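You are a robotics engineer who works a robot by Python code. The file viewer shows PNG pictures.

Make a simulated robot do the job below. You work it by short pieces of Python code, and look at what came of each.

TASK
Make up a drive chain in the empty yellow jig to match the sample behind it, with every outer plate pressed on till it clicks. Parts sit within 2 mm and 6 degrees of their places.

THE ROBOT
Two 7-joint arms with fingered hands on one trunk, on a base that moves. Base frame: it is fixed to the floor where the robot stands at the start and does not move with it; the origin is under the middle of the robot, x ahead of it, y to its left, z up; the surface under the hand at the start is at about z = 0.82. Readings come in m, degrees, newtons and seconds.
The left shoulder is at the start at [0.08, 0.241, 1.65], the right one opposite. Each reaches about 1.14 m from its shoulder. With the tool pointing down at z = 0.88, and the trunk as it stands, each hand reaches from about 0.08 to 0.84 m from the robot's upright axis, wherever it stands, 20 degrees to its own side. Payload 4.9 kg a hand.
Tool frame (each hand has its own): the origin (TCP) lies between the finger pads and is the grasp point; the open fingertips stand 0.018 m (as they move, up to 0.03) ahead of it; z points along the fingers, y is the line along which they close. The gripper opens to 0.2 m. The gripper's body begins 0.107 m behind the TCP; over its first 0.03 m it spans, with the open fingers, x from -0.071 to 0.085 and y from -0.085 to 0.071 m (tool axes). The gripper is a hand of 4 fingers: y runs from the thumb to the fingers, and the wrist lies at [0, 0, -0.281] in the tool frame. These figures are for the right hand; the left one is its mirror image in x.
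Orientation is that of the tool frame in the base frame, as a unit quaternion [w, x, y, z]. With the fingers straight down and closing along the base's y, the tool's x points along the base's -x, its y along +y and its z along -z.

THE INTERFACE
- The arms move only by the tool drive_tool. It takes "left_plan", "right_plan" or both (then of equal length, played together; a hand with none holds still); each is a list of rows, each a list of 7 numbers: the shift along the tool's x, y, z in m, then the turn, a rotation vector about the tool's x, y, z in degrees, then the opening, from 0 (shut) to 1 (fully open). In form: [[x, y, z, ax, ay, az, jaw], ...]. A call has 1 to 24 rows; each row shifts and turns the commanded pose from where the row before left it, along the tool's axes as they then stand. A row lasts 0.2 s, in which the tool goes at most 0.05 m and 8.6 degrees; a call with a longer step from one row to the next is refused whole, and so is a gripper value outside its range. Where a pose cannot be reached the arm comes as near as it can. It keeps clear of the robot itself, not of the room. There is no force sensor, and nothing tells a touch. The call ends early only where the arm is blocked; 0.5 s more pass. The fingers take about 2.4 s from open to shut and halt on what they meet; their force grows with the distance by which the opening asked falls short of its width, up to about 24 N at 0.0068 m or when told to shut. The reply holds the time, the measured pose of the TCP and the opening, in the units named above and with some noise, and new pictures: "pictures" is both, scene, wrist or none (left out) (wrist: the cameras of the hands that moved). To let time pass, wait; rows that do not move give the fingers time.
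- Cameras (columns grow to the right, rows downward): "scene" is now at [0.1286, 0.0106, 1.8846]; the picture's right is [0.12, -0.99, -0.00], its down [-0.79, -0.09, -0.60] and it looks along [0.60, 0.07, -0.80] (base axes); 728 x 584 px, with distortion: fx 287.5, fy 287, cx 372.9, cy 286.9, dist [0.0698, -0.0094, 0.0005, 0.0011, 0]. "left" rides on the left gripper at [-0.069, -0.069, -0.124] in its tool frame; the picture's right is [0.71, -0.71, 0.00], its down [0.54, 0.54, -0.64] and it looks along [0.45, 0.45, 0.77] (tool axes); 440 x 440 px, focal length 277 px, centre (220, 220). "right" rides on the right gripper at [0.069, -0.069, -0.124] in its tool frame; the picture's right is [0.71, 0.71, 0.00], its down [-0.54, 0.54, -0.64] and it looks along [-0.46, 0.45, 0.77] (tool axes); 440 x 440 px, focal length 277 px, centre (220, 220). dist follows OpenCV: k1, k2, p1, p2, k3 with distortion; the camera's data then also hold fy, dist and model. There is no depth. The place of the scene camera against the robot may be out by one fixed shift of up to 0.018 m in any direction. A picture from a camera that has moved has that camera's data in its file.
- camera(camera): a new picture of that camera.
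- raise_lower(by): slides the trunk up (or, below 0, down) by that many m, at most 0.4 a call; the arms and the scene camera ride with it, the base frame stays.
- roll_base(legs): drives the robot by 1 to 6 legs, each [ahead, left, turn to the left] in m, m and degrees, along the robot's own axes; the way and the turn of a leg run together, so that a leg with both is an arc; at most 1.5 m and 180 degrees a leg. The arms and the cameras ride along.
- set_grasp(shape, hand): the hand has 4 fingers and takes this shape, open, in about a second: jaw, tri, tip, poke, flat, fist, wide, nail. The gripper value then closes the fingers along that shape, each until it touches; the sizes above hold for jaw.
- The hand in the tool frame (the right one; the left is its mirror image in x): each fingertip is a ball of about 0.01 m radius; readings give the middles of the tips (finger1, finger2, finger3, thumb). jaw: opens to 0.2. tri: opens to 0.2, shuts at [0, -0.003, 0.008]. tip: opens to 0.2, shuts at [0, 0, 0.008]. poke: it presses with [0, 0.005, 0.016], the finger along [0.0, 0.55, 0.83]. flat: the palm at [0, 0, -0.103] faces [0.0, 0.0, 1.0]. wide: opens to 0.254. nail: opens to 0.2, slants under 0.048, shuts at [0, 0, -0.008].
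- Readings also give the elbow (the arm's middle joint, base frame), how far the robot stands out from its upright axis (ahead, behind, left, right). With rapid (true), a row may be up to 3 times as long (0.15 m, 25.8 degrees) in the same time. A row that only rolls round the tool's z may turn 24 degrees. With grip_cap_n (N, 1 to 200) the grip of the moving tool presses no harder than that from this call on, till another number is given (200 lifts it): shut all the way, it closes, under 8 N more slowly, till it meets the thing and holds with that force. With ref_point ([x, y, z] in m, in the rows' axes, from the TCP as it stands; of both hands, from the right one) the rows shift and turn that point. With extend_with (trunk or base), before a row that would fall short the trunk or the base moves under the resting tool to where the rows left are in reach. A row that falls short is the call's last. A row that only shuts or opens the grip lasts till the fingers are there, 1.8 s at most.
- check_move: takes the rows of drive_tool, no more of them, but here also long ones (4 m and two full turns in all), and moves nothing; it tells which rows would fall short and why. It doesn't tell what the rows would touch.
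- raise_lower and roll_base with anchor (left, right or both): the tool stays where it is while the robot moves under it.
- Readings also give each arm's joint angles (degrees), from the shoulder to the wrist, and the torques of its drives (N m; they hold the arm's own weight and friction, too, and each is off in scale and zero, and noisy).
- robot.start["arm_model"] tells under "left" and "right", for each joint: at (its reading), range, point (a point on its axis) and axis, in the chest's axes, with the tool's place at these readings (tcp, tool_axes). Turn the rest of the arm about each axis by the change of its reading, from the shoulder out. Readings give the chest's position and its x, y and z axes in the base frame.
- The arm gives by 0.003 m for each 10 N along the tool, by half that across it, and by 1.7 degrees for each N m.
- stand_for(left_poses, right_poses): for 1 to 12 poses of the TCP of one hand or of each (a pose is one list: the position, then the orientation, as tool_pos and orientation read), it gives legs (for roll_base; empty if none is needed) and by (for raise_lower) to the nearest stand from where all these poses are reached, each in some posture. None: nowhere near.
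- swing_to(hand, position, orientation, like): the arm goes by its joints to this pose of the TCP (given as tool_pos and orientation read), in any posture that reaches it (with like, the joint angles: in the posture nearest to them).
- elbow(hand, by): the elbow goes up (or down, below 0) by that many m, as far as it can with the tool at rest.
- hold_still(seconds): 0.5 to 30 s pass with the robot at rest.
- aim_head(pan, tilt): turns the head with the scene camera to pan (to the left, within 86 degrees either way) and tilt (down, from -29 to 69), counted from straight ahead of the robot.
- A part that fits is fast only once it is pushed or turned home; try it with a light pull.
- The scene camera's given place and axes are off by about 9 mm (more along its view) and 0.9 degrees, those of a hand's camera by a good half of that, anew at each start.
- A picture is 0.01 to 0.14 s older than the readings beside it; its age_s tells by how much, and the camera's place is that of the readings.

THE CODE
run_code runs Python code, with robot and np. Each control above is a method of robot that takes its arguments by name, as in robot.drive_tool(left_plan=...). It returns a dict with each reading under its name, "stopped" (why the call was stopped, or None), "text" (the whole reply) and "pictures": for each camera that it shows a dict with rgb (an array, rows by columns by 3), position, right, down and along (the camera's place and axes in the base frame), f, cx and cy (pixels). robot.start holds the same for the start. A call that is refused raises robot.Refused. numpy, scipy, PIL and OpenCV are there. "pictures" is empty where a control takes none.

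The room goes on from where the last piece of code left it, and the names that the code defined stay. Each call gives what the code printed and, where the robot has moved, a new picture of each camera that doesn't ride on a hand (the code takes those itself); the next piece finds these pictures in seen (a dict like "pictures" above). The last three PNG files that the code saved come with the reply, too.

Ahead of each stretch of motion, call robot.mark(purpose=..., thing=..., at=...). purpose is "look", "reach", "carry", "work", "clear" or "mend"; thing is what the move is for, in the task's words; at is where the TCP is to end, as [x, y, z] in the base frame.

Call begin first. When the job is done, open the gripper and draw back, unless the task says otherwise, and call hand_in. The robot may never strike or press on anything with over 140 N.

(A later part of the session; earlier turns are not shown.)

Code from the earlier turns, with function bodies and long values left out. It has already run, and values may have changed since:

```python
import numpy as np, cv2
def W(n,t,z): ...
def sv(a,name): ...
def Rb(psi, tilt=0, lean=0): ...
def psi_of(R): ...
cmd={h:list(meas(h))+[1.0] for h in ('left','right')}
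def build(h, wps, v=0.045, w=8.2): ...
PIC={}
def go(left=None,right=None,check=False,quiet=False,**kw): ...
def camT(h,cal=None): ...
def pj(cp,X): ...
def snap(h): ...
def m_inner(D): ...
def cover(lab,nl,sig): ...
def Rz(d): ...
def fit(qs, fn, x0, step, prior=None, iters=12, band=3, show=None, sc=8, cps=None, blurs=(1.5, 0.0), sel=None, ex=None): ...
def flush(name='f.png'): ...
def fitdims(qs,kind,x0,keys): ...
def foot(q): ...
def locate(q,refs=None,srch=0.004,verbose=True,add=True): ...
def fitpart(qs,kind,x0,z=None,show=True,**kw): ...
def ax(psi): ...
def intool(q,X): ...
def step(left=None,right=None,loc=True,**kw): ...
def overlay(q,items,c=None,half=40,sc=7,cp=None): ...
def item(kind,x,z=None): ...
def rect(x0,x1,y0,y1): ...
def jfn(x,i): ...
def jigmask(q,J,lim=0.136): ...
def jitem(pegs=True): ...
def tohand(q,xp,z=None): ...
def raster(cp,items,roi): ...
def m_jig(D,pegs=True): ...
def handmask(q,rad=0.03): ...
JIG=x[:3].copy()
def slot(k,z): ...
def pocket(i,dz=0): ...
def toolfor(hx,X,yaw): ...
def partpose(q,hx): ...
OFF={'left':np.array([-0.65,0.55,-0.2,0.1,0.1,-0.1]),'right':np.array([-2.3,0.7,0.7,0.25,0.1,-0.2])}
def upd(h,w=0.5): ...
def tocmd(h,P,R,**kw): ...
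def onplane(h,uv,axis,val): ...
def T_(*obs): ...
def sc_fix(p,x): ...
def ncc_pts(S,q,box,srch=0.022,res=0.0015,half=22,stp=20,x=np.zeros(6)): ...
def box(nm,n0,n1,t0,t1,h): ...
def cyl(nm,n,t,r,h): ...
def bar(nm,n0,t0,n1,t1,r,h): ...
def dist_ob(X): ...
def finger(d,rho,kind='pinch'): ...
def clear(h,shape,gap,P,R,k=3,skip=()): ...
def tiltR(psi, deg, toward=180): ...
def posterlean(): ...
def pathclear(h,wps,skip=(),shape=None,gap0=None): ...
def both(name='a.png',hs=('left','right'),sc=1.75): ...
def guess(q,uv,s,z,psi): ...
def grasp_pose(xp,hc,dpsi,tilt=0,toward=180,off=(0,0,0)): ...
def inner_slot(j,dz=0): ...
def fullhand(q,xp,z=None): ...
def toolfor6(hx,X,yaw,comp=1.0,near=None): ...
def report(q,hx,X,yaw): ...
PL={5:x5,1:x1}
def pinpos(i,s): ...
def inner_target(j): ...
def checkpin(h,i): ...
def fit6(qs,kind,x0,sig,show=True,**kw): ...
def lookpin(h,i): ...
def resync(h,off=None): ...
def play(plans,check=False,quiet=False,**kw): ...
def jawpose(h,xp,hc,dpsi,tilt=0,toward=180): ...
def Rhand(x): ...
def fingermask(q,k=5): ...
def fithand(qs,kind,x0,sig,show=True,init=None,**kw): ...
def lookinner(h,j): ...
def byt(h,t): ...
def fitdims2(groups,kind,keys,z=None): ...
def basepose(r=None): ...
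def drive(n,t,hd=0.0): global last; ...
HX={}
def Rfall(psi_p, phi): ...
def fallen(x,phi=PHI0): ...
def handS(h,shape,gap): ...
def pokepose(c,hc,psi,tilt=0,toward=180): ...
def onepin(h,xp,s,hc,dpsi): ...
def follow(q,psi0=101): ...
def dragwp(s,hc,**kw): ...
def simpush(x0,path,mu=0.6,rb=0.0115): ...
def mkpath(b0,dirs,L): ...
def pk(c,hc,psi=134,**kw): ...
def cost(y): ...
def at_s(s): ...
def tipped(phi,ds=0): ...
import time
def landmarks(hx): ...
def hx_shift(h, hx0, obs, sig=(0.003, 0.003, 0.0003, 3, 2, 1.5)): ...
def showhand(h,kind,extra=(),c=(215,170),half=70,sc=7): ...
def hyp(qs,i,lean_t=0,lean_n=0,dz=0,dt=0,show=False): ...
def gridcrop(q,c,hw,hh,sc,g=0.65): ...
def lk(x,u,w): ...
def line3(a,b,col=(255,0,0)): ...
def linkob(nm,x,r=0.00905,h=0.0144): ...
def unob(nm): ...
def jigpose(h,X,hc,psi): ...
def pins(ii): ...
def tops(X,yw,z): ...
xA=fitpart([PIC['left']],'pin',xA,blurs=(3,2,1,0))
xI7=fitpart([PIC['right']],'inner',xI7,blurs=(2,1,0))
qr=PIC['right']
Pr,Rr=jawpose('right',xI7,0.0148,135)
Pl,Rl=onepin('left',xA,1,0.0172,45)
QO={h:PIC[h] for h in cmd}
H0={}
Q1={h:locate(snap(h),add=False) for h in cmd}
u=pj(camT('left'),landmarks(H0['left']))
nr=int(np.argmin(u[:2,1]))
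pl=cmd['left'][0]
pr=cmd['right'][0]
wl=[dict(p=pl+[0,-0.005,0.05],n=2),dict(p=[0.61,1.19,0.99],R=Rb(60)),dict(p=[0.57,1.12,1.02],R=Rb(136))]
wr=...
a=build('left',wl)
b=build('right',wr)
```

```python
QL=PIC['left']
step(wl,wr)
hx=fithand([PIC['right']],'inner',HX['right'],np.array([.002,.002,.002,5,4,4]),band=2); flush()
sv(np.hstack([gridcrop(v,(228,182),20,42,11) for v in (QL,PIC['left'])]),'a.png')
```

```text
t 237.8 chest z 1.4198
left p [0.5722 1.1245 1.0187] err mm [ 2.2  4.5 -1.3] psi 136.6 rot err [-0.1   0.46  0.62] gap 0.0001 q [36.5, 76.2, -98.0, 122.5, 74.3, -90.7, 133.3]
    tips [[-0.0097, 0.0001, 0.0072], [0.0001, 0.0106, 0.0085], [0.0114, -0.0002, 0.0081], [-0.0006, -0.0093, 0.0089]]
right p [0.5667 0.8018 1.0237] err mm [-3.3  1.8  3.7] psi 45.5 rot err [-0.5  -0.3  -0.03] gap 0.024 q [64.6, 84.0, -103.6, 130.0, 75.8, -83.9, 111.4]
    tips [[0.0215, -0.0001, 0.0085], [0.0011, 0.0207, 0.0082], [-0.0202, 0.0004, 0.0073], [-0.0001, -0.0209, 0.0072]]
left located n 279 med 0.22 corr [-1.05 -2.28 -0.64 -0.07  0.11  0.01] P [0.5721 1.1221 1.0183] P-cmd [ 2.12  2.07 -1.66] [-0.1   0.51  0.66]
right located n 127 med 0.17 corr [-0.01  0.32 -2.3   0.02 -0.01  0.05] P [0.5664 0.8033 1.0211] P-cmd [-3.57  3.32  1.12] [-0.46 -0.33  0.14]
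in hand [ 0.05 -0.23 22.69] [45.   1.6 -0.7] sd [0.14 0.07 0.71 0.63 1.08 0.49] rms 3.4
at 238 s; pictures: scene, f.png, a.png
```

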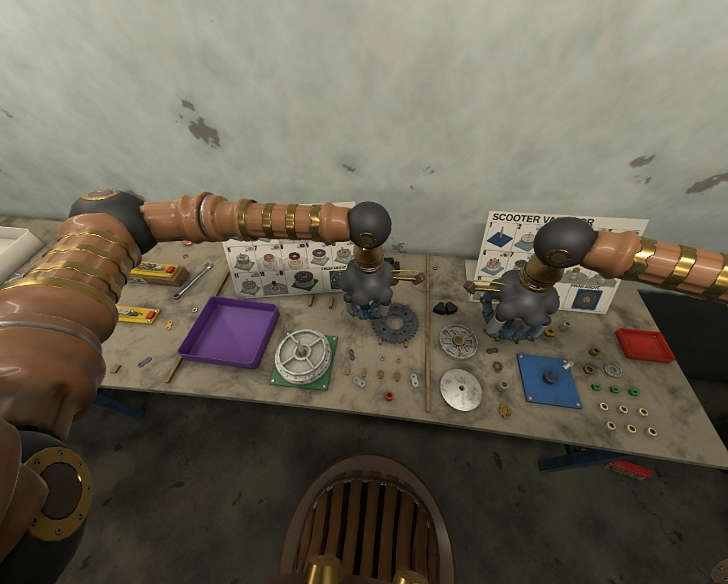

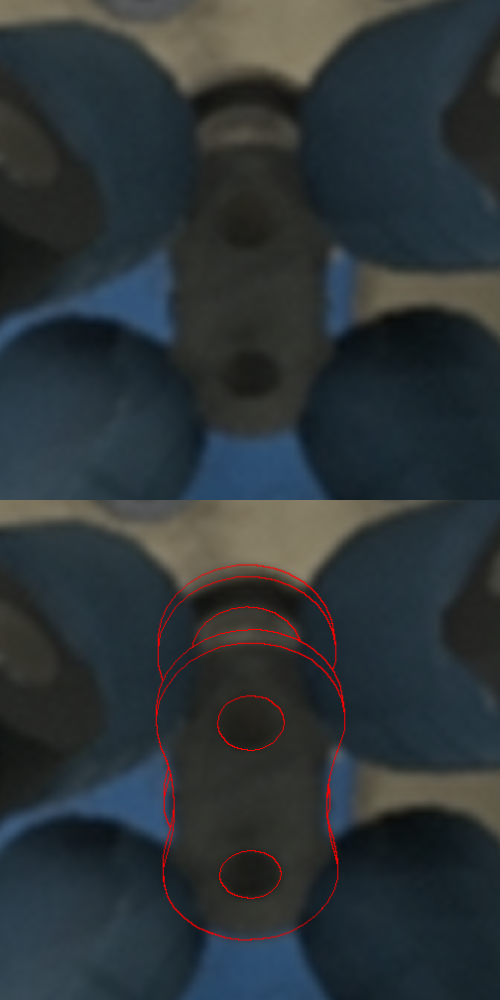

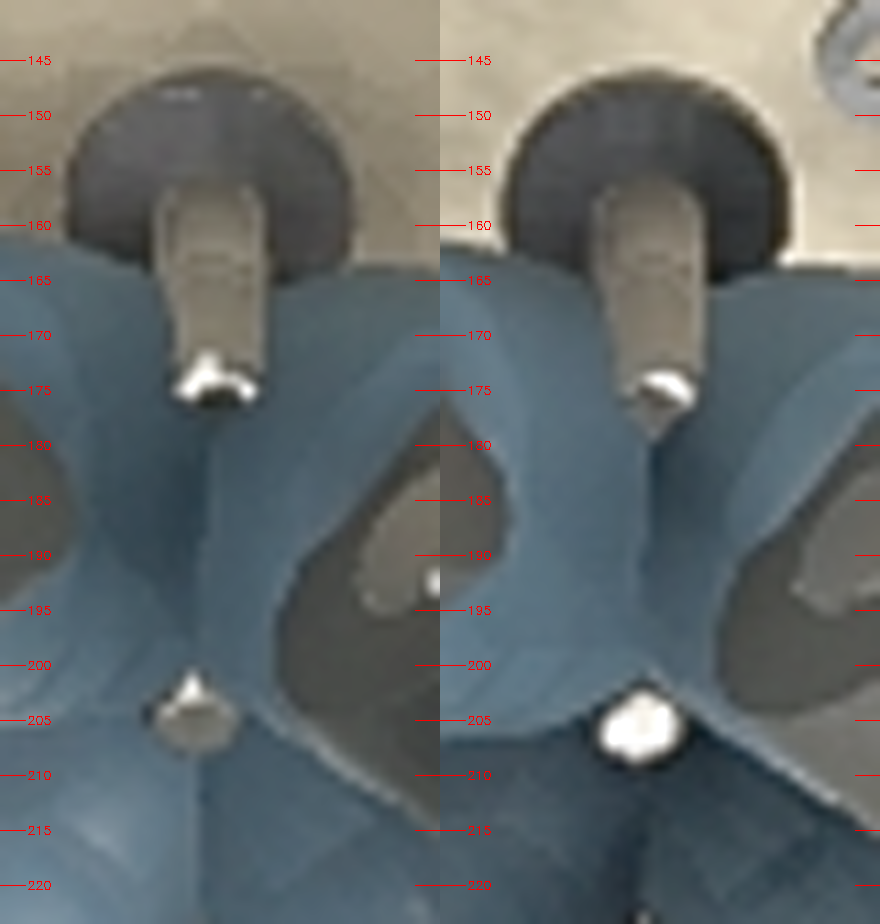

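```python
drive(0.055,1.975)
for h in cmd: locate(snap(h),srch=0.008); upd(h,1)
sv(np.hstack([gridcrop(v,(228,182),20,42,11) for v in (QO['left'],QL,PIC['left'])]),'b.png')
hx=fithand([PIC['right']],'inner',HX['right'],np.array([.002,.002,.002,5,4,4]),band=2); flush(); both()
```

```text
base [0.0607 1.9724 0.    ] -0.4 None t 242.7
left located n 400 med 0.20 corr [-0.91 -0.51  0.92 -0.01  0.03 -0.03] P [0.5796 2.021  1.0191] P-cmd [ 1.81  3.56 -0.93] [-0.01  0.39  0.55]
right located n 383 med 0.13 corr [ 0.38  0.3  -0.02 -0.02 -0.08  0.08] P [0.5716 1.7011 1.023 ] P-cmd [-3.08  2.89  2.96] [-0.46 -0.41  0.04]
in hand [-0.47  0.17 23.43] [43.7  0.7 -0.6] sd [0.06 0.04 0.62 0.25 0.61 0.45] rms 4.3
at 243 s; pictures: scene, b.png, f.png, a.png
```

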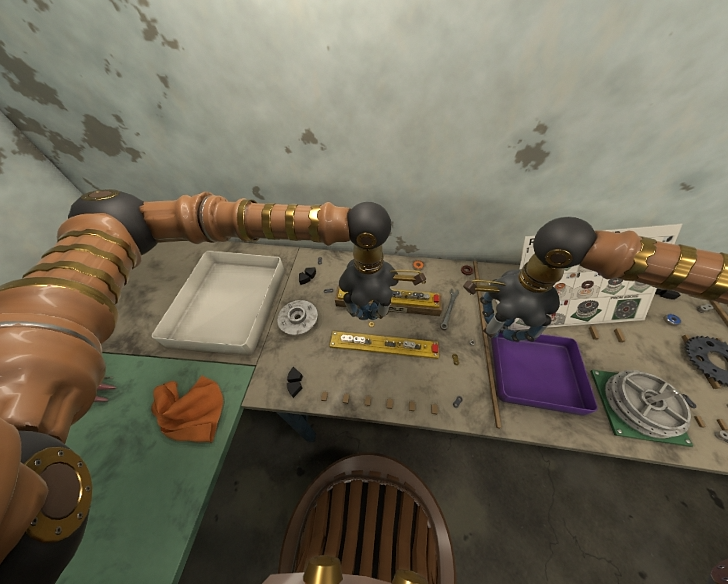

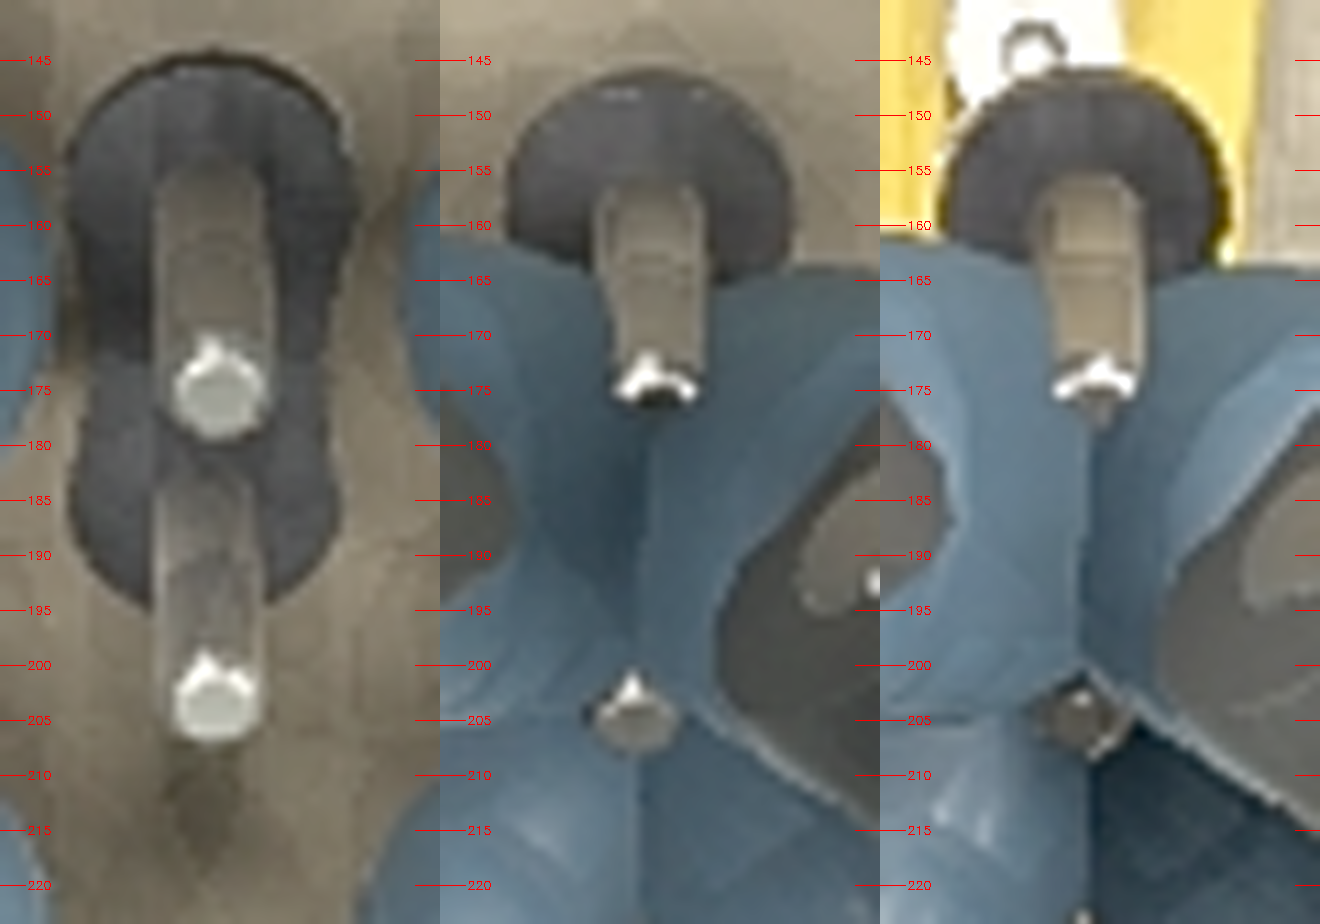

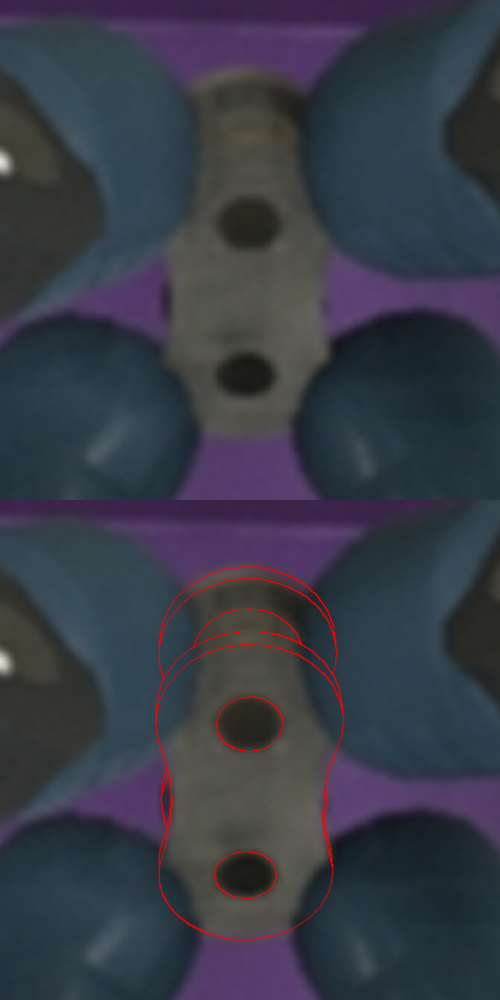

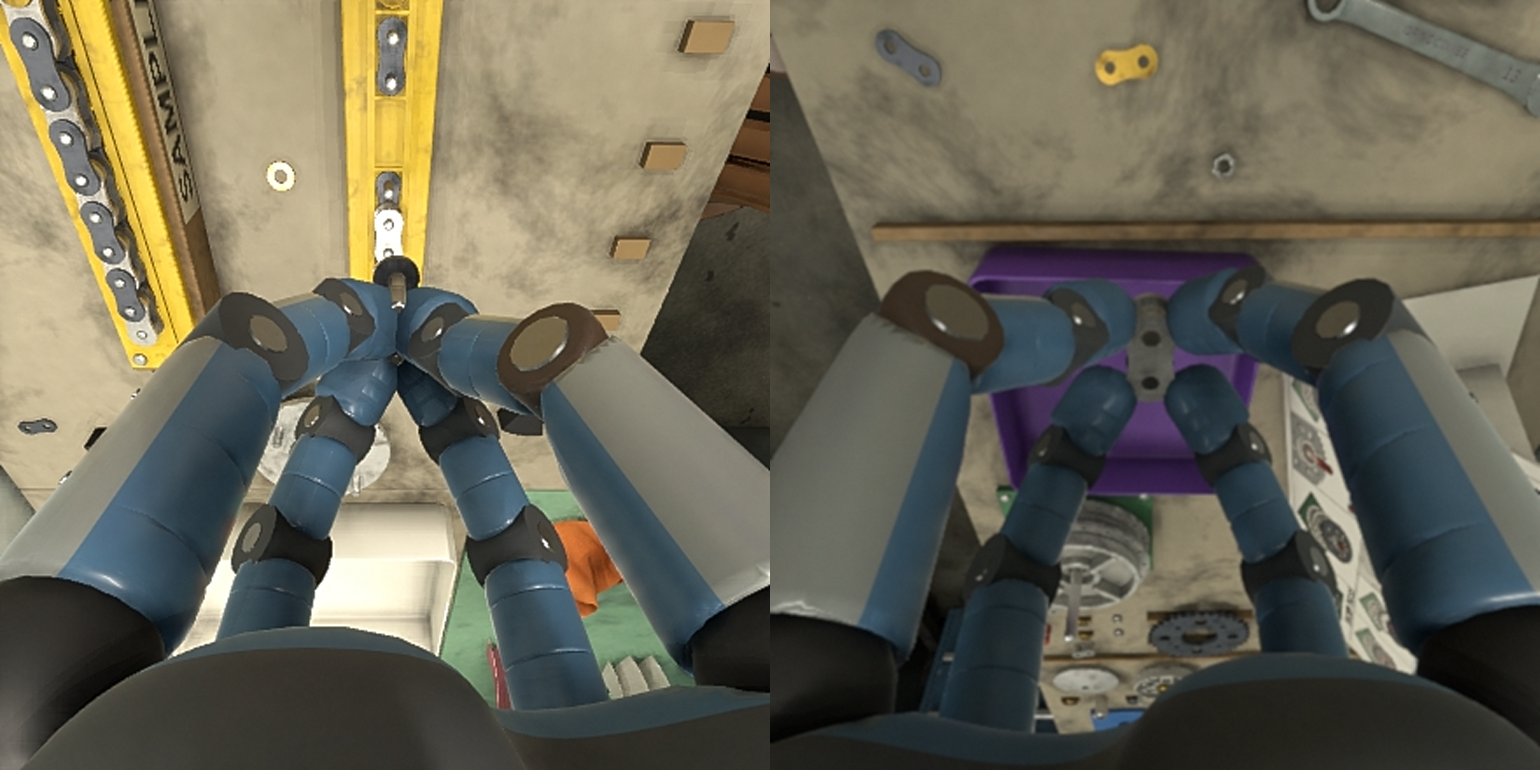

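```python
HX['right']=np.array([-0.00040,0.00015,0.0234,43.9,0.4,0.0])
HX['left']=hx_shift('left',H0['left'],{nr:(-0.3,1.0),1-nr:(-0.9,1.0),2+nr:(-0.55,1.4)},sig=(.003,.003,.0003,4,2,1))
print(landmarks(HX['left'])*1e3)
P,R=toolfor6(HX['left'],pocket(3),JIG[2],1.0,near=cmd['left'][1]); print(P,psi_of(R))
robot.mark(purpose='carry',thing='pin link',at=list(W(*P)))
step([tocmd('left',P+[0,0,0.045],R),tocmd('left',P+[0,0,0.016],R,n=2)])
q=PIC['left']; e=report(q,HX['left'],pocket(3),JIG[2]); showhand('left','pin',extra=pins([2]),c=(225,160),half=60,sc=6)
```

```text
[-4.65 -4.65 25.9 ] [-45.5  -0.7  -0.7]
[[  2.0505   1.7914   3.3931]
 [-11.3583 -11.8367   3.6225]
 [  2.05     2.1301  23.4902]
 [-11.3588 -11.498   23.7196]]
[0.5797 2.0053 0.8541] 136.01046905166186
t 244.0 chest z 1.4185
left p [0.5799 2.0061 0.8698] err mm [ 2.   4.3 -1.3] psi 136.4 rot err [0.14 0.55 0.91] gap 0.0001 q [35.1, 66.5, -109.6, 112.1, 61.4, -81.7, 129.6]
    tips [[-0.0103, -0.0002, 0.0079], [0.0001, 0.0106, 0.0085], [0.011, 0.0003, 0.0092], [-0.0006, -0.0093, 0.0089]]
left located n 23 med 0.37 corr [ 0.57  0.15  0.09  0.02  0.02 -0.03] P [0.5805 2.0059 0.8696] P-cmd [ 2.65  4.1  -1.48] [0.15 0.6  0.84]
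part-target mm [ 0.77  0.61 15.44] yaw err 0.29 lean n,t [ 0.2 -0.2]
at 244 s; pictures: scene, a.png
```

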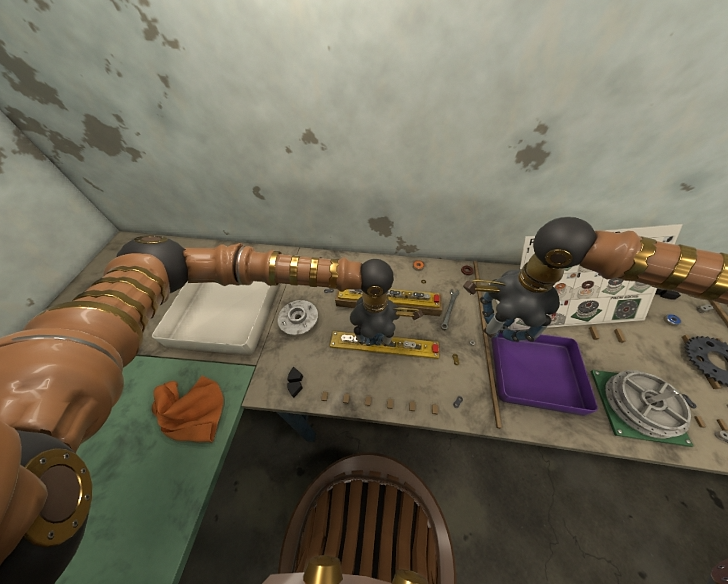

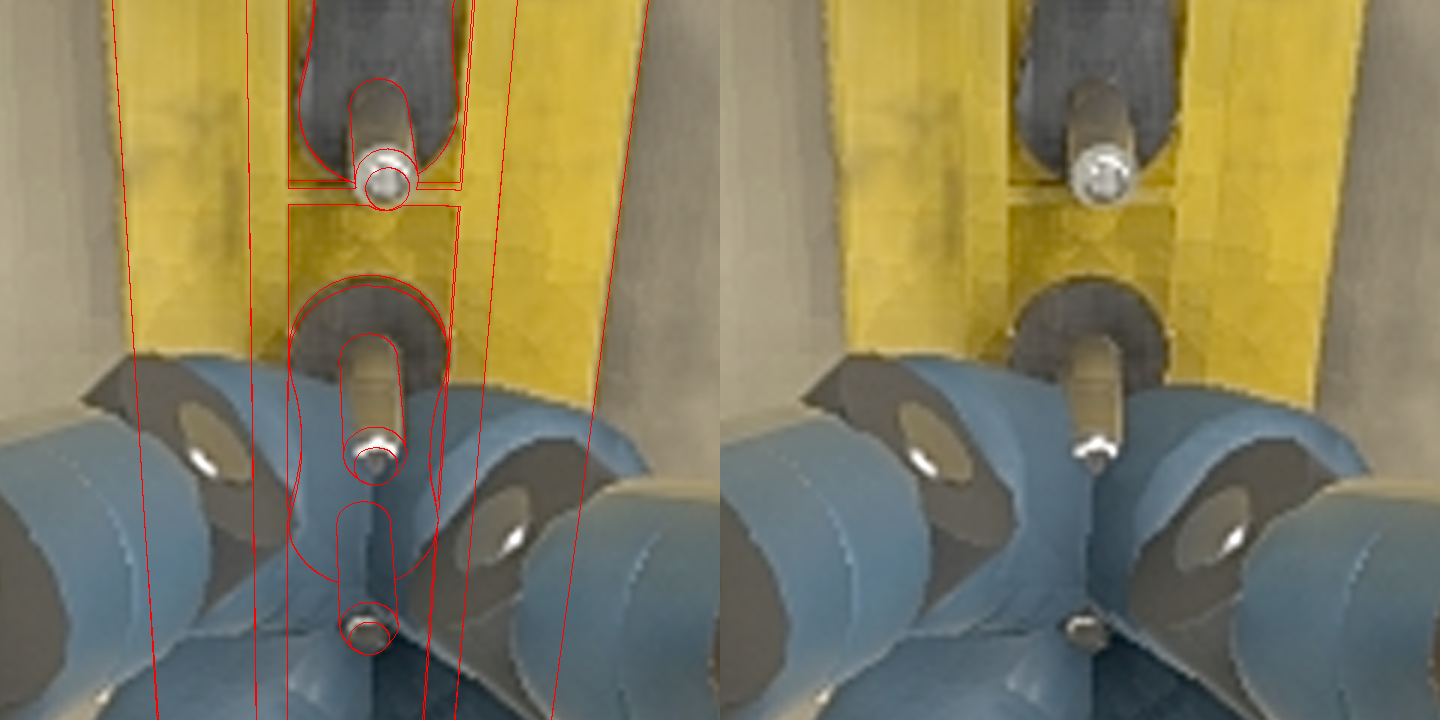

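```python
step([dict(p=cmd['left'][0]-e+[0.0003,0,0.010]),dict(p=cmd['left'][0]-e+[0.0003,0,0.0033],n=2),dict(n=1)])
q=PIC['left']; e=report(q,HX['left'],pocket(3),JIG[2]); showhand('left','pin',extra=pins([2]),c=(225,160),half=50,sc=7); QH=q
```

```text
t 244.8 chest z 1.4181
left p [0.5778 2.0063 0.8573] err mm [ 0.4  5.2 -1.6] psi 136.2 rot err [0.03 0.67 0.75] gap 0.0001 q [35.0, 66.1, -110.7, 111.4, 60.6, -80.5, 129.7]
    tips [[-0.0103, -0.0002, 0.0079], [0.0001, 0.0106, 0.0085], [0.011, 0.0003, 0.0092], [-0.0006, -0.0093, 0.0089]]
left located n 119 med 0.19 corr [ 0.19 -0.67  0.53  0.02 -0.01  0.05] P [0.5785 2.0056 0.8578] P-cmd [ 1.08  4.42 -1.18] [0.06 0.63 0.81]
part-target mm [-1.28  0.28  3.61] yaw err 0.26 lean n,t [ 0.2 -0.1]
at 245 s; pictures: scene, a.png
```

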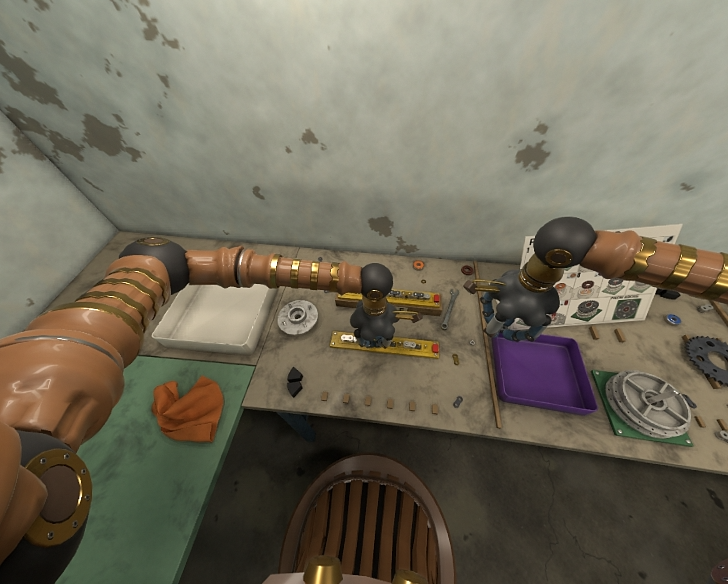

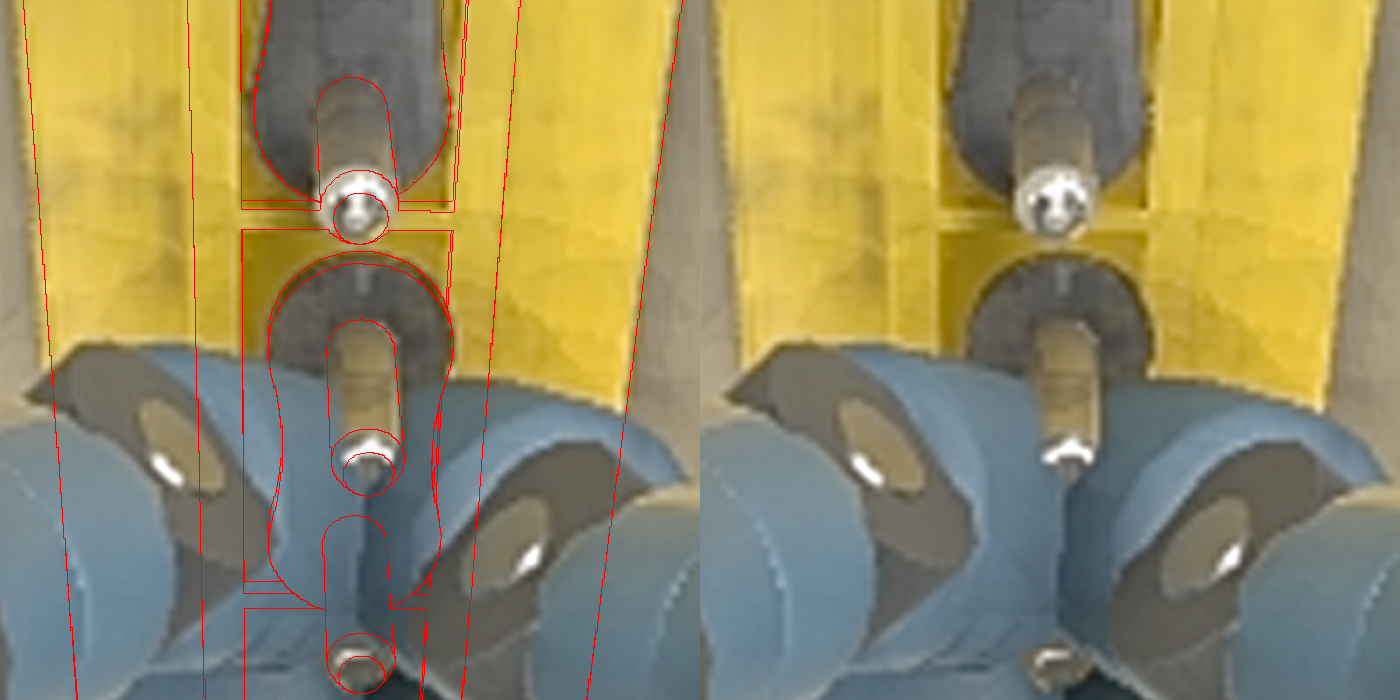

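```python
step([dict(p=cmd['left'][0]+[0.0015,-0.0003,-0.0007]),dict(n=1)])
q=PIC['left']; e=report(q,HX['left'],pocket(3),JIG[2]); showhand('left','pin',extra=pins([2]),c=(225,160),half=50,sc=7); QH=q
```

```text
t 245.4 chest z 1.4181
left p [0.5791 2.0065 0.8578] err mm [ 0.2  5.6 -0.4] psi 136.4 rot err [0.15 0.66 0.91] gap 0.0001 q [34.9, 66.0, -110.7, 111.1, 60.6, -80.5, 129.5]
    tips [[-0.0103, -0.0002, 0.0079], [0.0001, 0.0106, 0.0085], [0.011, 0.0003, 0.0092], [-0.0006, -0.0093, 0.0089]]
left located n 241 med 0.21 corr [ 0.32 -0.75 -0.08  0.03 -0.04  0.01] P [0.5798 2.0051 0.8569] P-cmd [ 0.91  4.22 -1.39] [0.13 0.62 0.87]
part-target mm [ 0.06 -0.19  2.69] yaw err 0.31 lean n,t [ 0.2 -0.1]
at 245 s; pictures: scene, a.png
```

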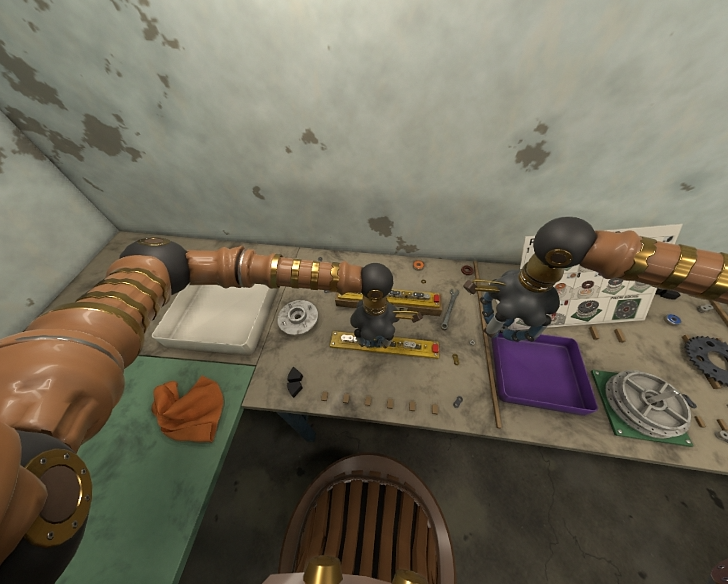

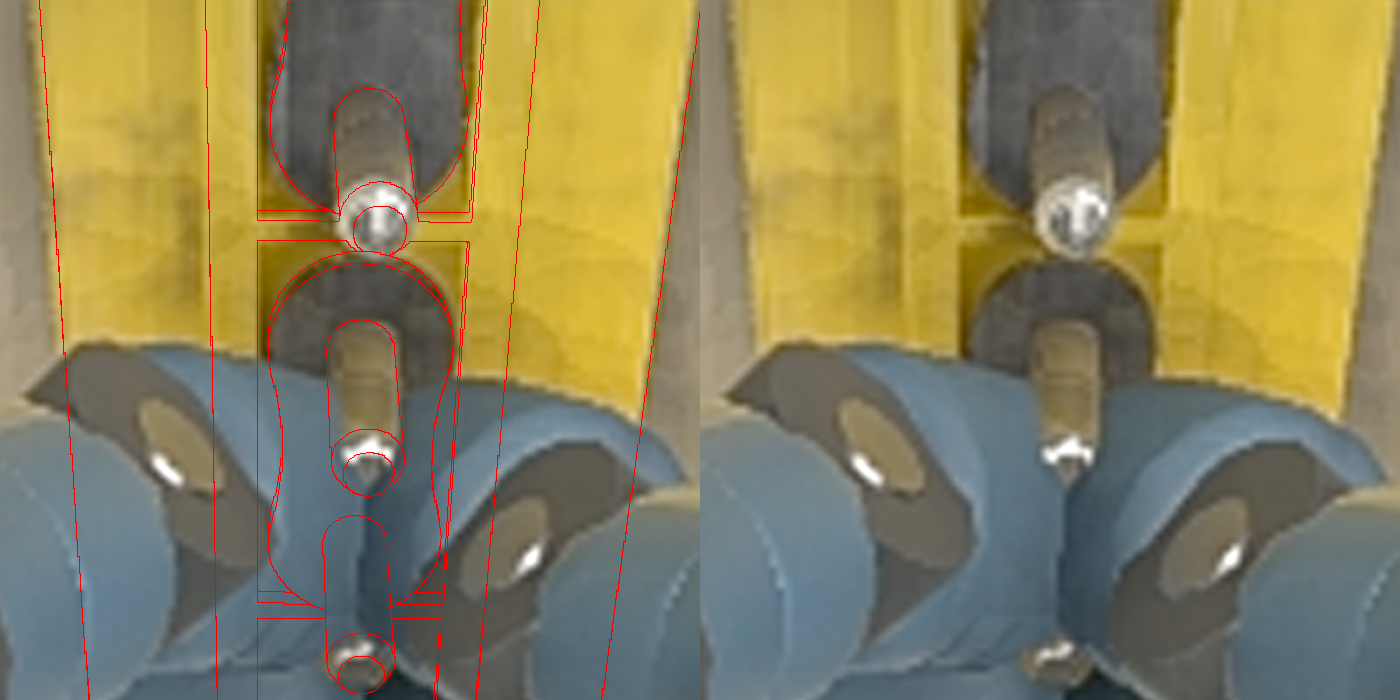

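```python
step([dict(p=cmd['left'][0]+[0.0001,0.0001,-0.0032],n=2),dict(n=1)])
q=PIC['left']; e=report(q,HX['left'],pocket(3),JIG[2])
sv(np.hstack([gridcrop(v,(228,175),24,42,11) for v in (QH,q)]),'a.png')
```

```text
t 246.2 chest z 1.4182
left p [0.5797 2.0056 0.8544] err mm [ 0.7  4.6 -0.6] psi 136.3 rot err [0.14 0.43 0.84] gap 0.0001 q [34.9, 65.9, -110.8, 110.9, 60.4, -80.3, 129.4]
    tips [[-0.0091, -0.0001, 0.0076], [0.0001, 0.0106, 0.0085], [0.011, 0.0003, 0.0092], [-0.0006, -0.0093, 0.0089]]
left located n 361 med 0.17 corr [ 0.12 -0.79 -0.19  0.08  0.09  0.07] P [0.5802 2.0053 0.8548] P-cmd [ 1.15  4.37 -0.21] [0.12 0.56 0.87]
part-target mm [0.43 0.06 0.67] yaw err 0.31 lean n,t [ 0.2 -0.1]
at 246 s; pictures: scene, a.png
```

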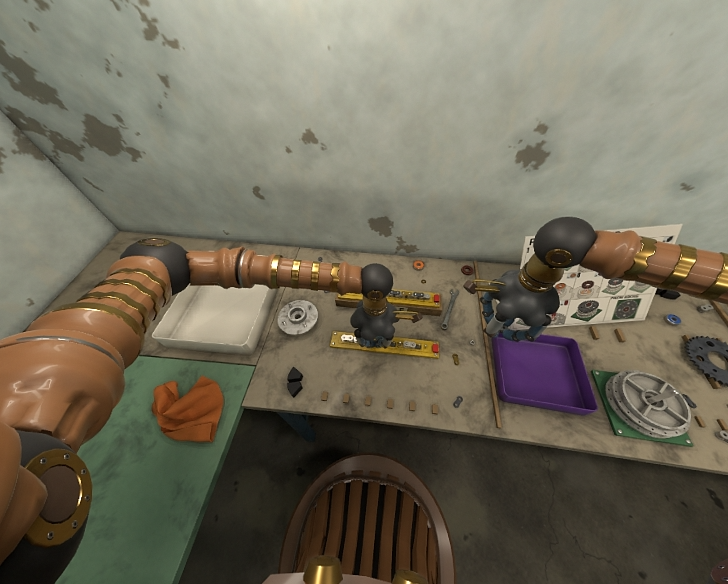

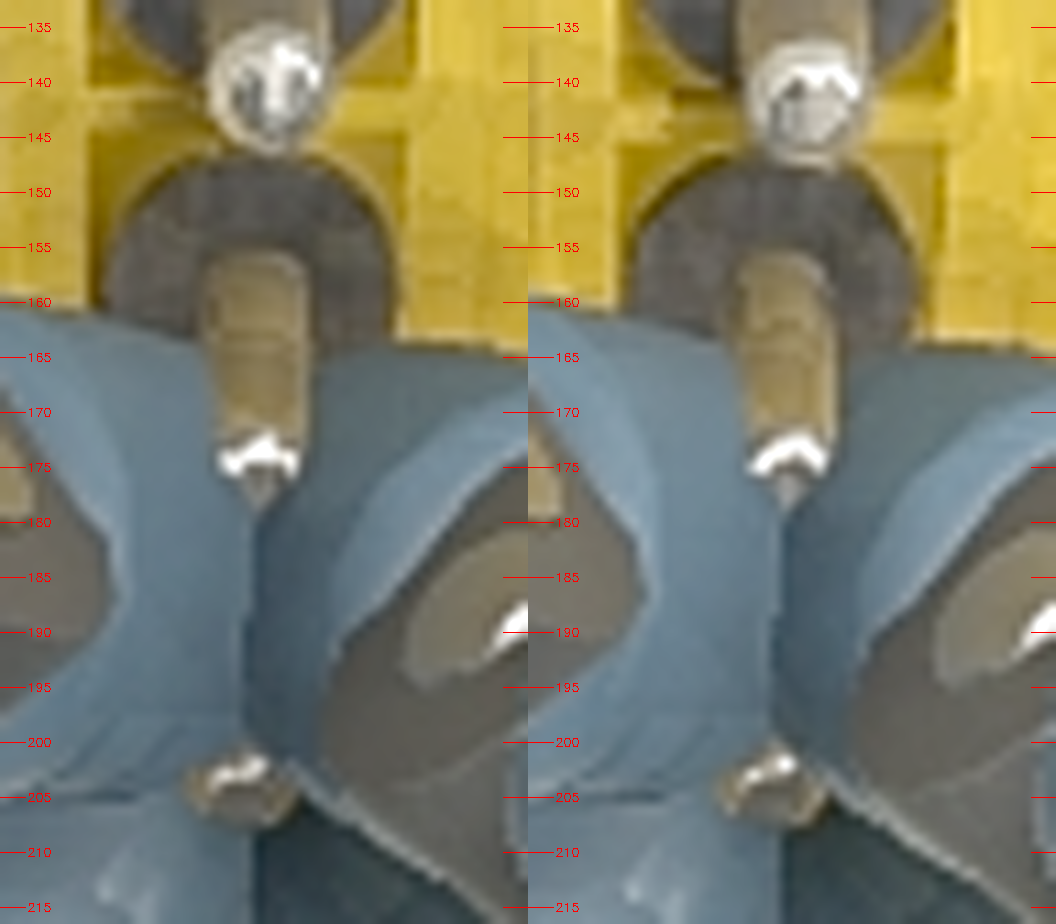

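```python
step([dict(p=cmd['left'][0]+[-0.0001,0,-0.0008]),dict(n=1),dict(g=0.17,n=3)])
x=lookpin('left',3)
```

```text
t 248.3 chest z 1.4181
left p [0.5797 2.0074 0.8535] err mm [ 0.8  6.4 -0.7] psi 136.3 rot err [0.14 0.43 0.84] gap 0.0344 q [34.9, 65.8, -110.9, 110.8, 60.3, -80.3, 129.3]
    tips [[-0.027, 0.0003, 0.0076], [0.0004, 0.0279, 0.0078], [0.0271, -0.0005, 0.0097], [-0.0005, -0.0268, 0.0083]]
left located n 176 med 0.32 corr [ 0.35 -1.1  -0.55 -0.01  0.06  0.01] P [0.58   2.0053 0.8532] P-cmd [ 1.07  4.31 -1.02] [0.08 0.51 0.84]
pin [0.5795 1.9984 0.8289] yaw, lean n,t [90.3  0.2 -0.3] sd [0.06 0.19 0.24 0.18 0.24 0.3 ] rms 11.8
[-0.0574 -0.0954  0.5767]
at 248 s; pictures: scene, a.png
```

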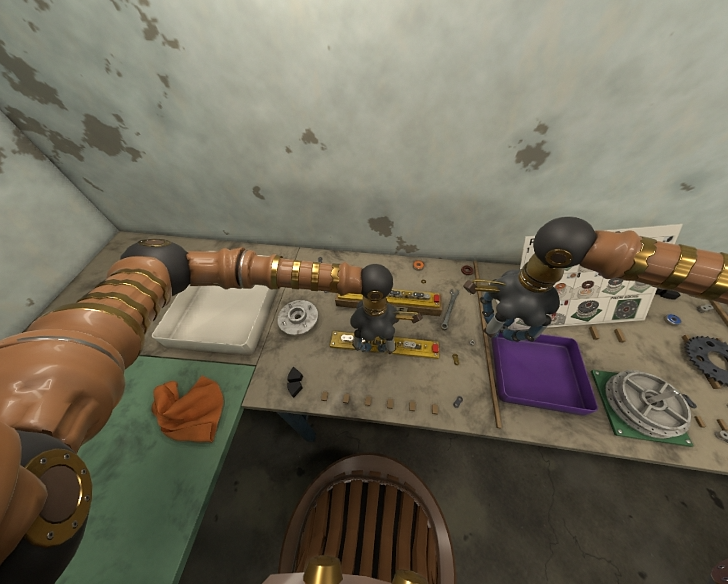

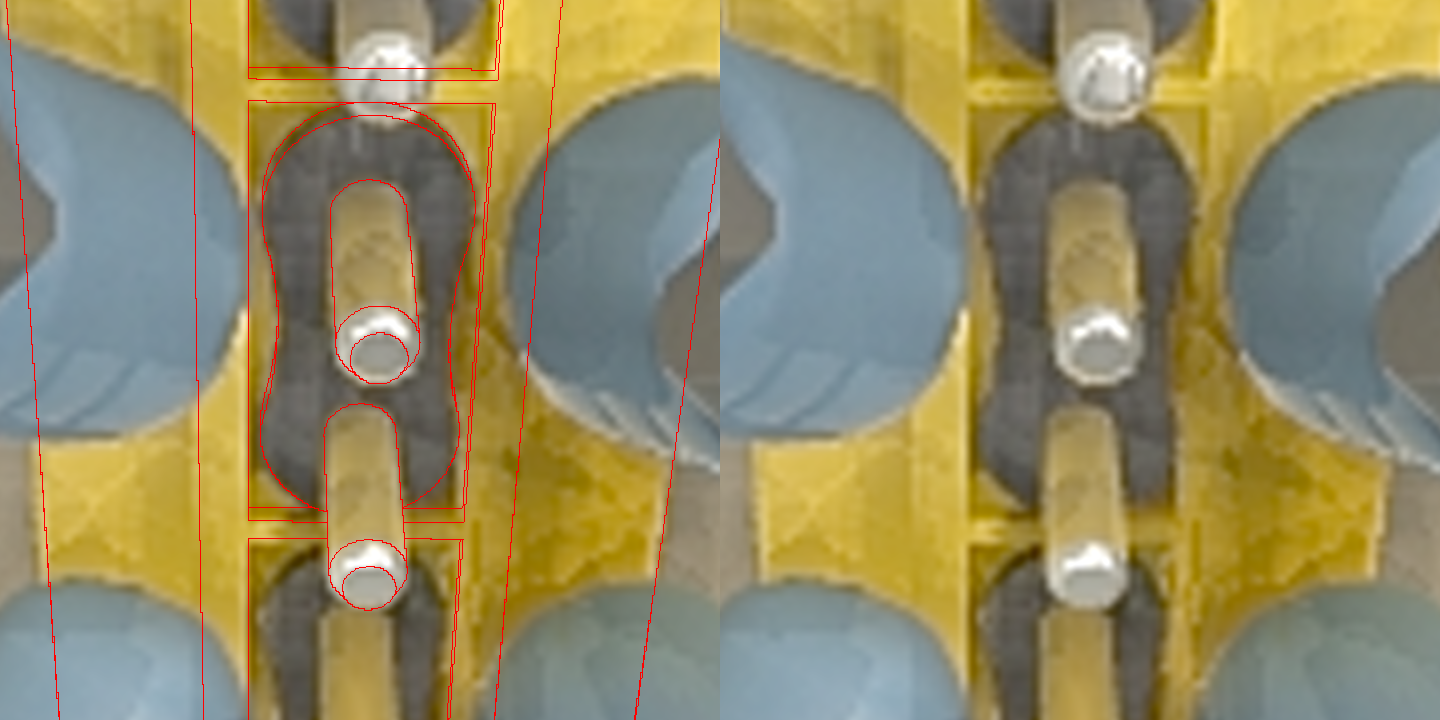

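```python
q=PIC['left']
def fitpin(qs,i,show=False):
    x0=PL.get(i,np.r_[pocket(i)[:2],JIG[2]])
    x=fitpart(qs,'pin',x0,z=pocket(i)[2]+0.0003,show=show,blurs=(0.8,0)); print(i,((x[:2]-pocket(i)[:2])*1e3).round(2)); return x
PL[3]=fitpin([q],3); x2=fitpin([q],2)
PL[2]=np.r_[x2[0],(x2[1]+PL[2][1])/2,x2[2]]
X,yw=inner_target(2); print(X,yw)
P,R=toolfor6(HX['right'],X,yw,1.0,near=Rb(45)); print(P,psi_of(R))
robot.mark(purpose='carry',thing='inner link',at=list(W(*P)))
pl=cmd['left'][0]
wl=[dict(p=pl+[0,0,0.012],n=1),dict(p=pl+[0,0,0.04],n=1),dict(p=[0.56,2.10,0.96],g=0.21),dict(p=[0.50,2.23,1.02],R=Rb(112))]
wr=[dict(n=3),tocmd('right',P+[0,-0.03,0.07],R),tocmd('right',P+[0,0,0.032],R,v=0.03),tocmd('right',P+[0,0,0.0255],R)]
a=build('left',wl); b=build('right',wr); print([round(float(np.linalg.norm((a[min(i,len(a)-1)][0]-b[i][0])[:2])),3) for i in range(len(b))])
step(wl,wr)
q=PIC['right']
HX['right']=fithand([q],'inner',HX['right'],np.array([.001,.001,.0005,3,1,1]),band=2); flush()
e=report(q,HX['right'],X,yw); showhand('right','inner',extra=pins([1,2,3]),c=(215,165),half=70,sc=5)
```

```text
pin [ 0.5795  1.9985 90.4115] sd [0.03 0.05 0.19] rms 11.8
3 [-0.01  0.  ]
pin [ 0.5799  1.9603 89.9962] sd [0.04 0.04 0.22] rms 13.5
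2 [-0.03 -0.07]
pin distance 18.96
[0.58   1.9414 0.8306] 90.70193175769217
[0.58   1.9418 0.854 ] 46.80123413457963
[0.303, 0.303, 0.336, 0.334, 0.332, 0.331, 0.33, 0.33, 0.332, 0.317, 0.303, 0.303]
t 251.9 chest z 1.4185
left p [0.4995 2.2338 1.0182] err mm [-0.5  3.8 -1.8] psi 112.7 rot err [-0.22  0.53  0.73] gap 0.0417 q [69.0, 86.0, -108.3, 139.9, 73.6, -81.4, 95.8]
    tips [[-0.0314, 0.0001, 0.0069], [0.0005, 0.0308, 0.0084], [0.0311, -0.0002, 0.0092], [0.0002, -0.0294, 0.0079]]
right p [0.5806 1.9399 0.8791] err mm [-2.4  1.   2.5] psi 46.7 rot err [-0.55 -0.09 -0.03] gap 0.024 q [32.8, 68.0, -109.4, 112.5, 61.6, -81.8, 128.6]
    tips [[0.0209, 0.0004, 0.008], [-0.0002, 0.0193, 0.0081], [-0.0202, 0.0004, 0.0073], [-0.0003, -0.0212, 0.0075]]
left located n 337 med 0.21 corr [-1.47 -0.04  0.57 -0.01 -0.05  0.02] P [0.4981 2.234  1.0194] P-cmd [-1.88  4.04 -0.63] [-0.24  0.46  0.76]
right located n 70 med 0.19 corr [ 0.46  1.56 -1.14  0.02 -0.05 -0.02] P [0.581  1.9426 0.8773] P-cmd [-2.07  3.62  0.75] [-0.5  -0.21 -0.07]
in hand [-0.38  0.38 23.52] [44.8 -0.4  0. ] sd [0.05 0.04 0.41 0.27 0.53 0.39] rms 7.3
part-target mm [ 1.11  0.57 23.17] yaw err 0.80 lean n,t [-0.6  0.1]
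at 252 s; pictures: scene, f.png, a.png
```

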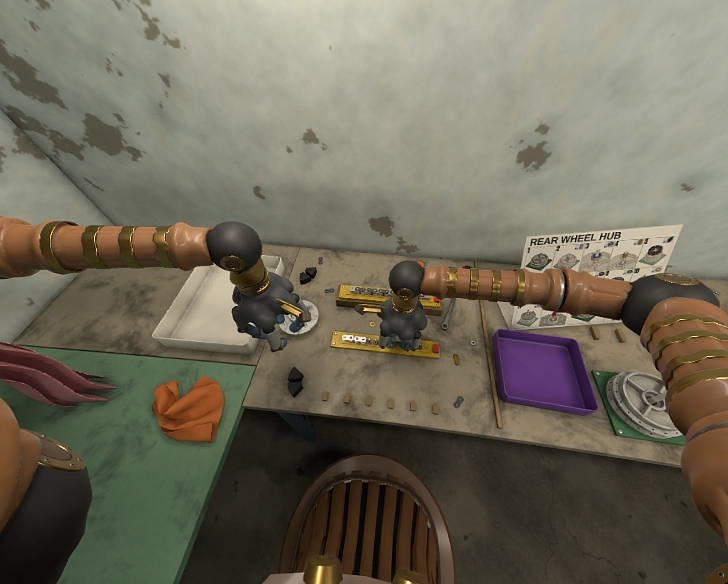

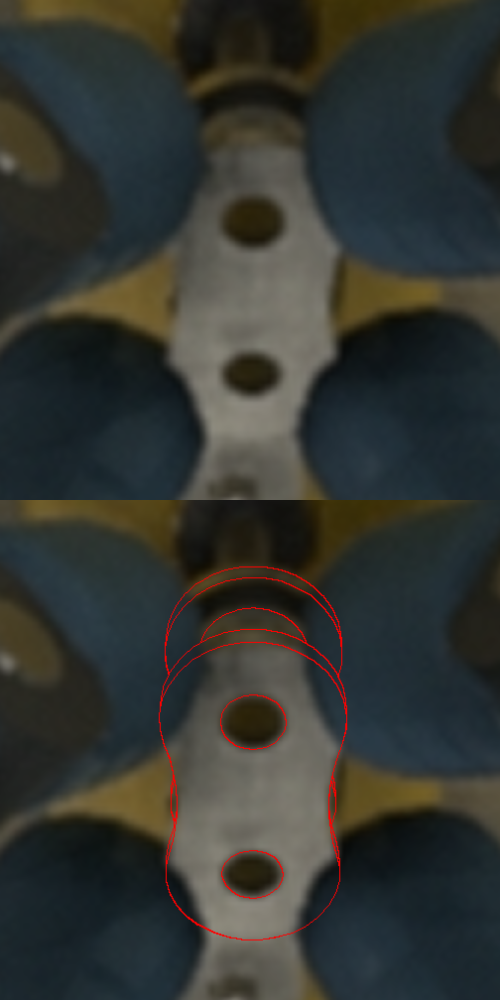

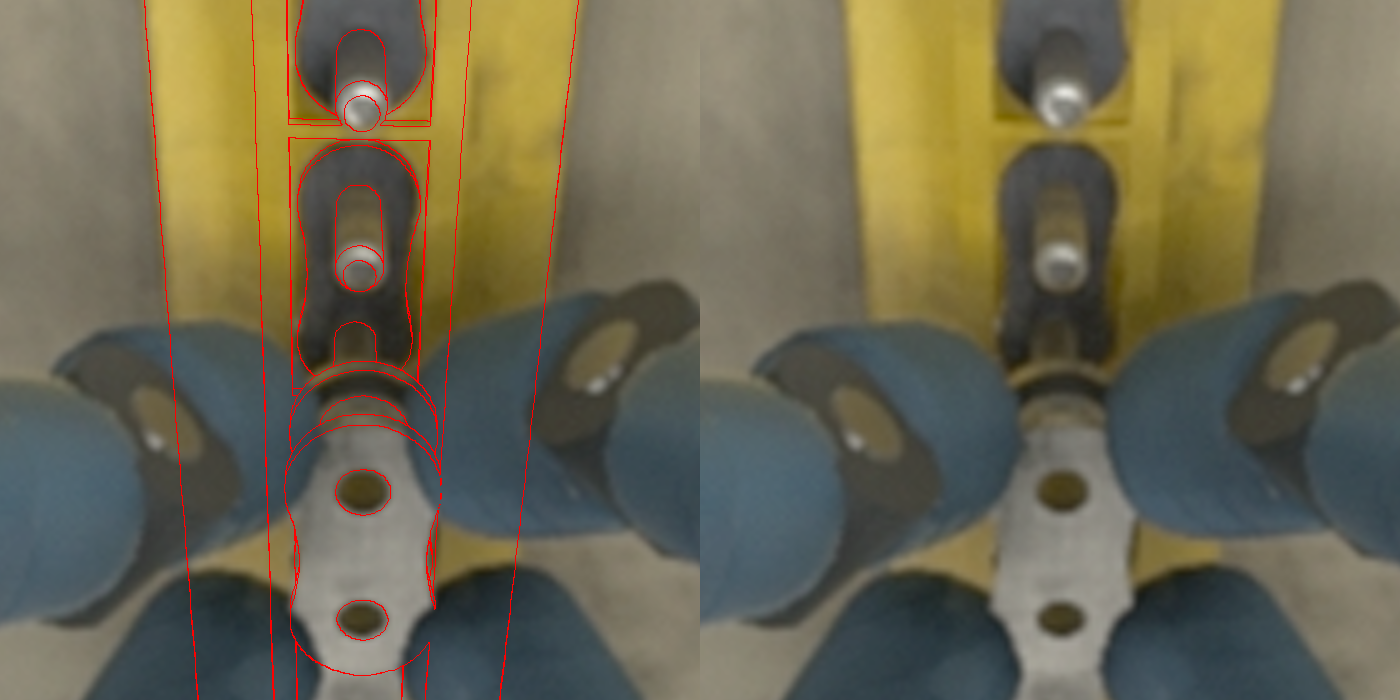

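```python
def nudge(h,e,dz,dyaw=0,n=1): return [dict(p=cmd[h][0]-np.r_[e[:2],0]+[0,0,dz],R=Rz(-dyaw)@cmd[h][1],n=n),dict(n=1)]
step(right=nudge('right',e-[0,0.0002,0],-0.0015,0.7))
q=PIC['right']; e=report(q,HX['right'],X,yw)
```

```text
t 252.4 chest z 1.4185
right p [0.5802 1.941  0.876 ] err mm [-1.8  2.4  0.9] psi 46.2 rot err [-0.64 -0.16  0.1 ] gap 0.0236 q [32.9, 67.8, -109.5, 112.4, 61.4, -81.9, 129.0]
    tips [[0.0212, -0.0008, 0.0092], [-0.0002, 0.0193, 0.0081], [-0.0202, 0.0004, 0.0073], [-0.0004, -0.0215, 0.0079]]
right located n 144 med 0.21 corr [ 0.34  0.32 -0.15  0.04  0.05  0.06] P [0.5802 1.9423 0.8758] P-cmd [-1.77  3.68  0.74] [-0.55 -0.13  0.17]
part-target mm [ 0.27  0.24 21.66] yaw err 0.33 lean n,t [-0.5  0.1]
at 252 s; pictures: scene
```

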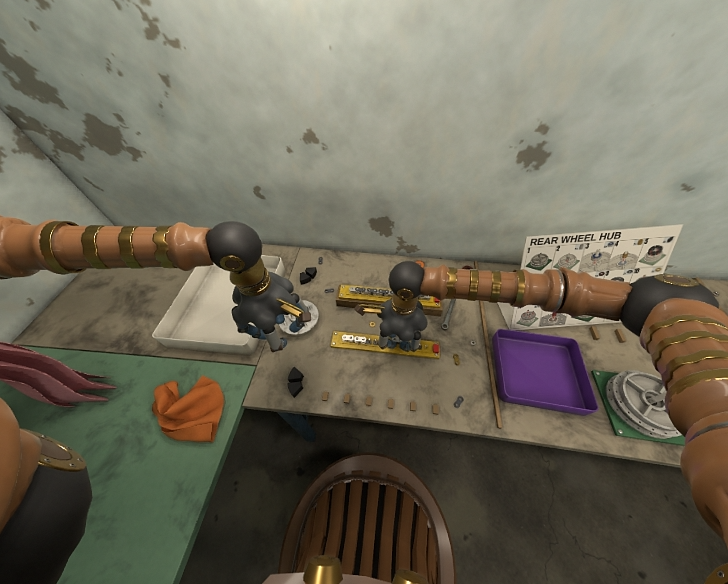

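```python
step(right=[dict(p=cmd['right'][0]+[-0.0002,0,-0.010],n=4)])
q=PIC['right']; hx=fithand([q],'inner',HX['right'],np.array([.002,.002,.002,3,3,3]),band=2,show=False)
e=report(q,HX['right'],X,yw); showhand('right','inner',extra=pins([1,2,3]),c=(215,175),half=60,sc=5)
```

```text
t 253.5 chest z 1.4189
right p [0.5799 1.9381 0.8663] err mm [-1.9 -0.4  1.2] psi 46.2 rot err [-0.64 -0.16  0.1 ] gap 0.0236 q [32.8, 67.4, -110.5, 111.5, 60.8, -80.8, 128.8]
    tips [[0.0212, -0.0008, 0.0092], [-0.0002, 0.0193, 0.0081], [-0.0202, 0.0004, 0.0073], [-0.0004, -0.0215, 0.0079]]
right located n 188 med 0.24 corr [ 0.26  2.39 -0.61  0.01  0.04  0.04] P [0.5801 1.9418 0.8659] P-cmd [-1.62  3.18  0.84] [-0.58 -0.14  0.15]
in hand [-0.51  0.05 23.36] [44.2  0.9  1.4] sd [0.05 0.04 0.61 0.27 0.95 0.41] rms 7.0
part-target mm [ 0.22 -0.27 11.76] yaw err 0.31 lean n,t [-0.6  0.2]
at 254 s; pictures: scene, a.png
```

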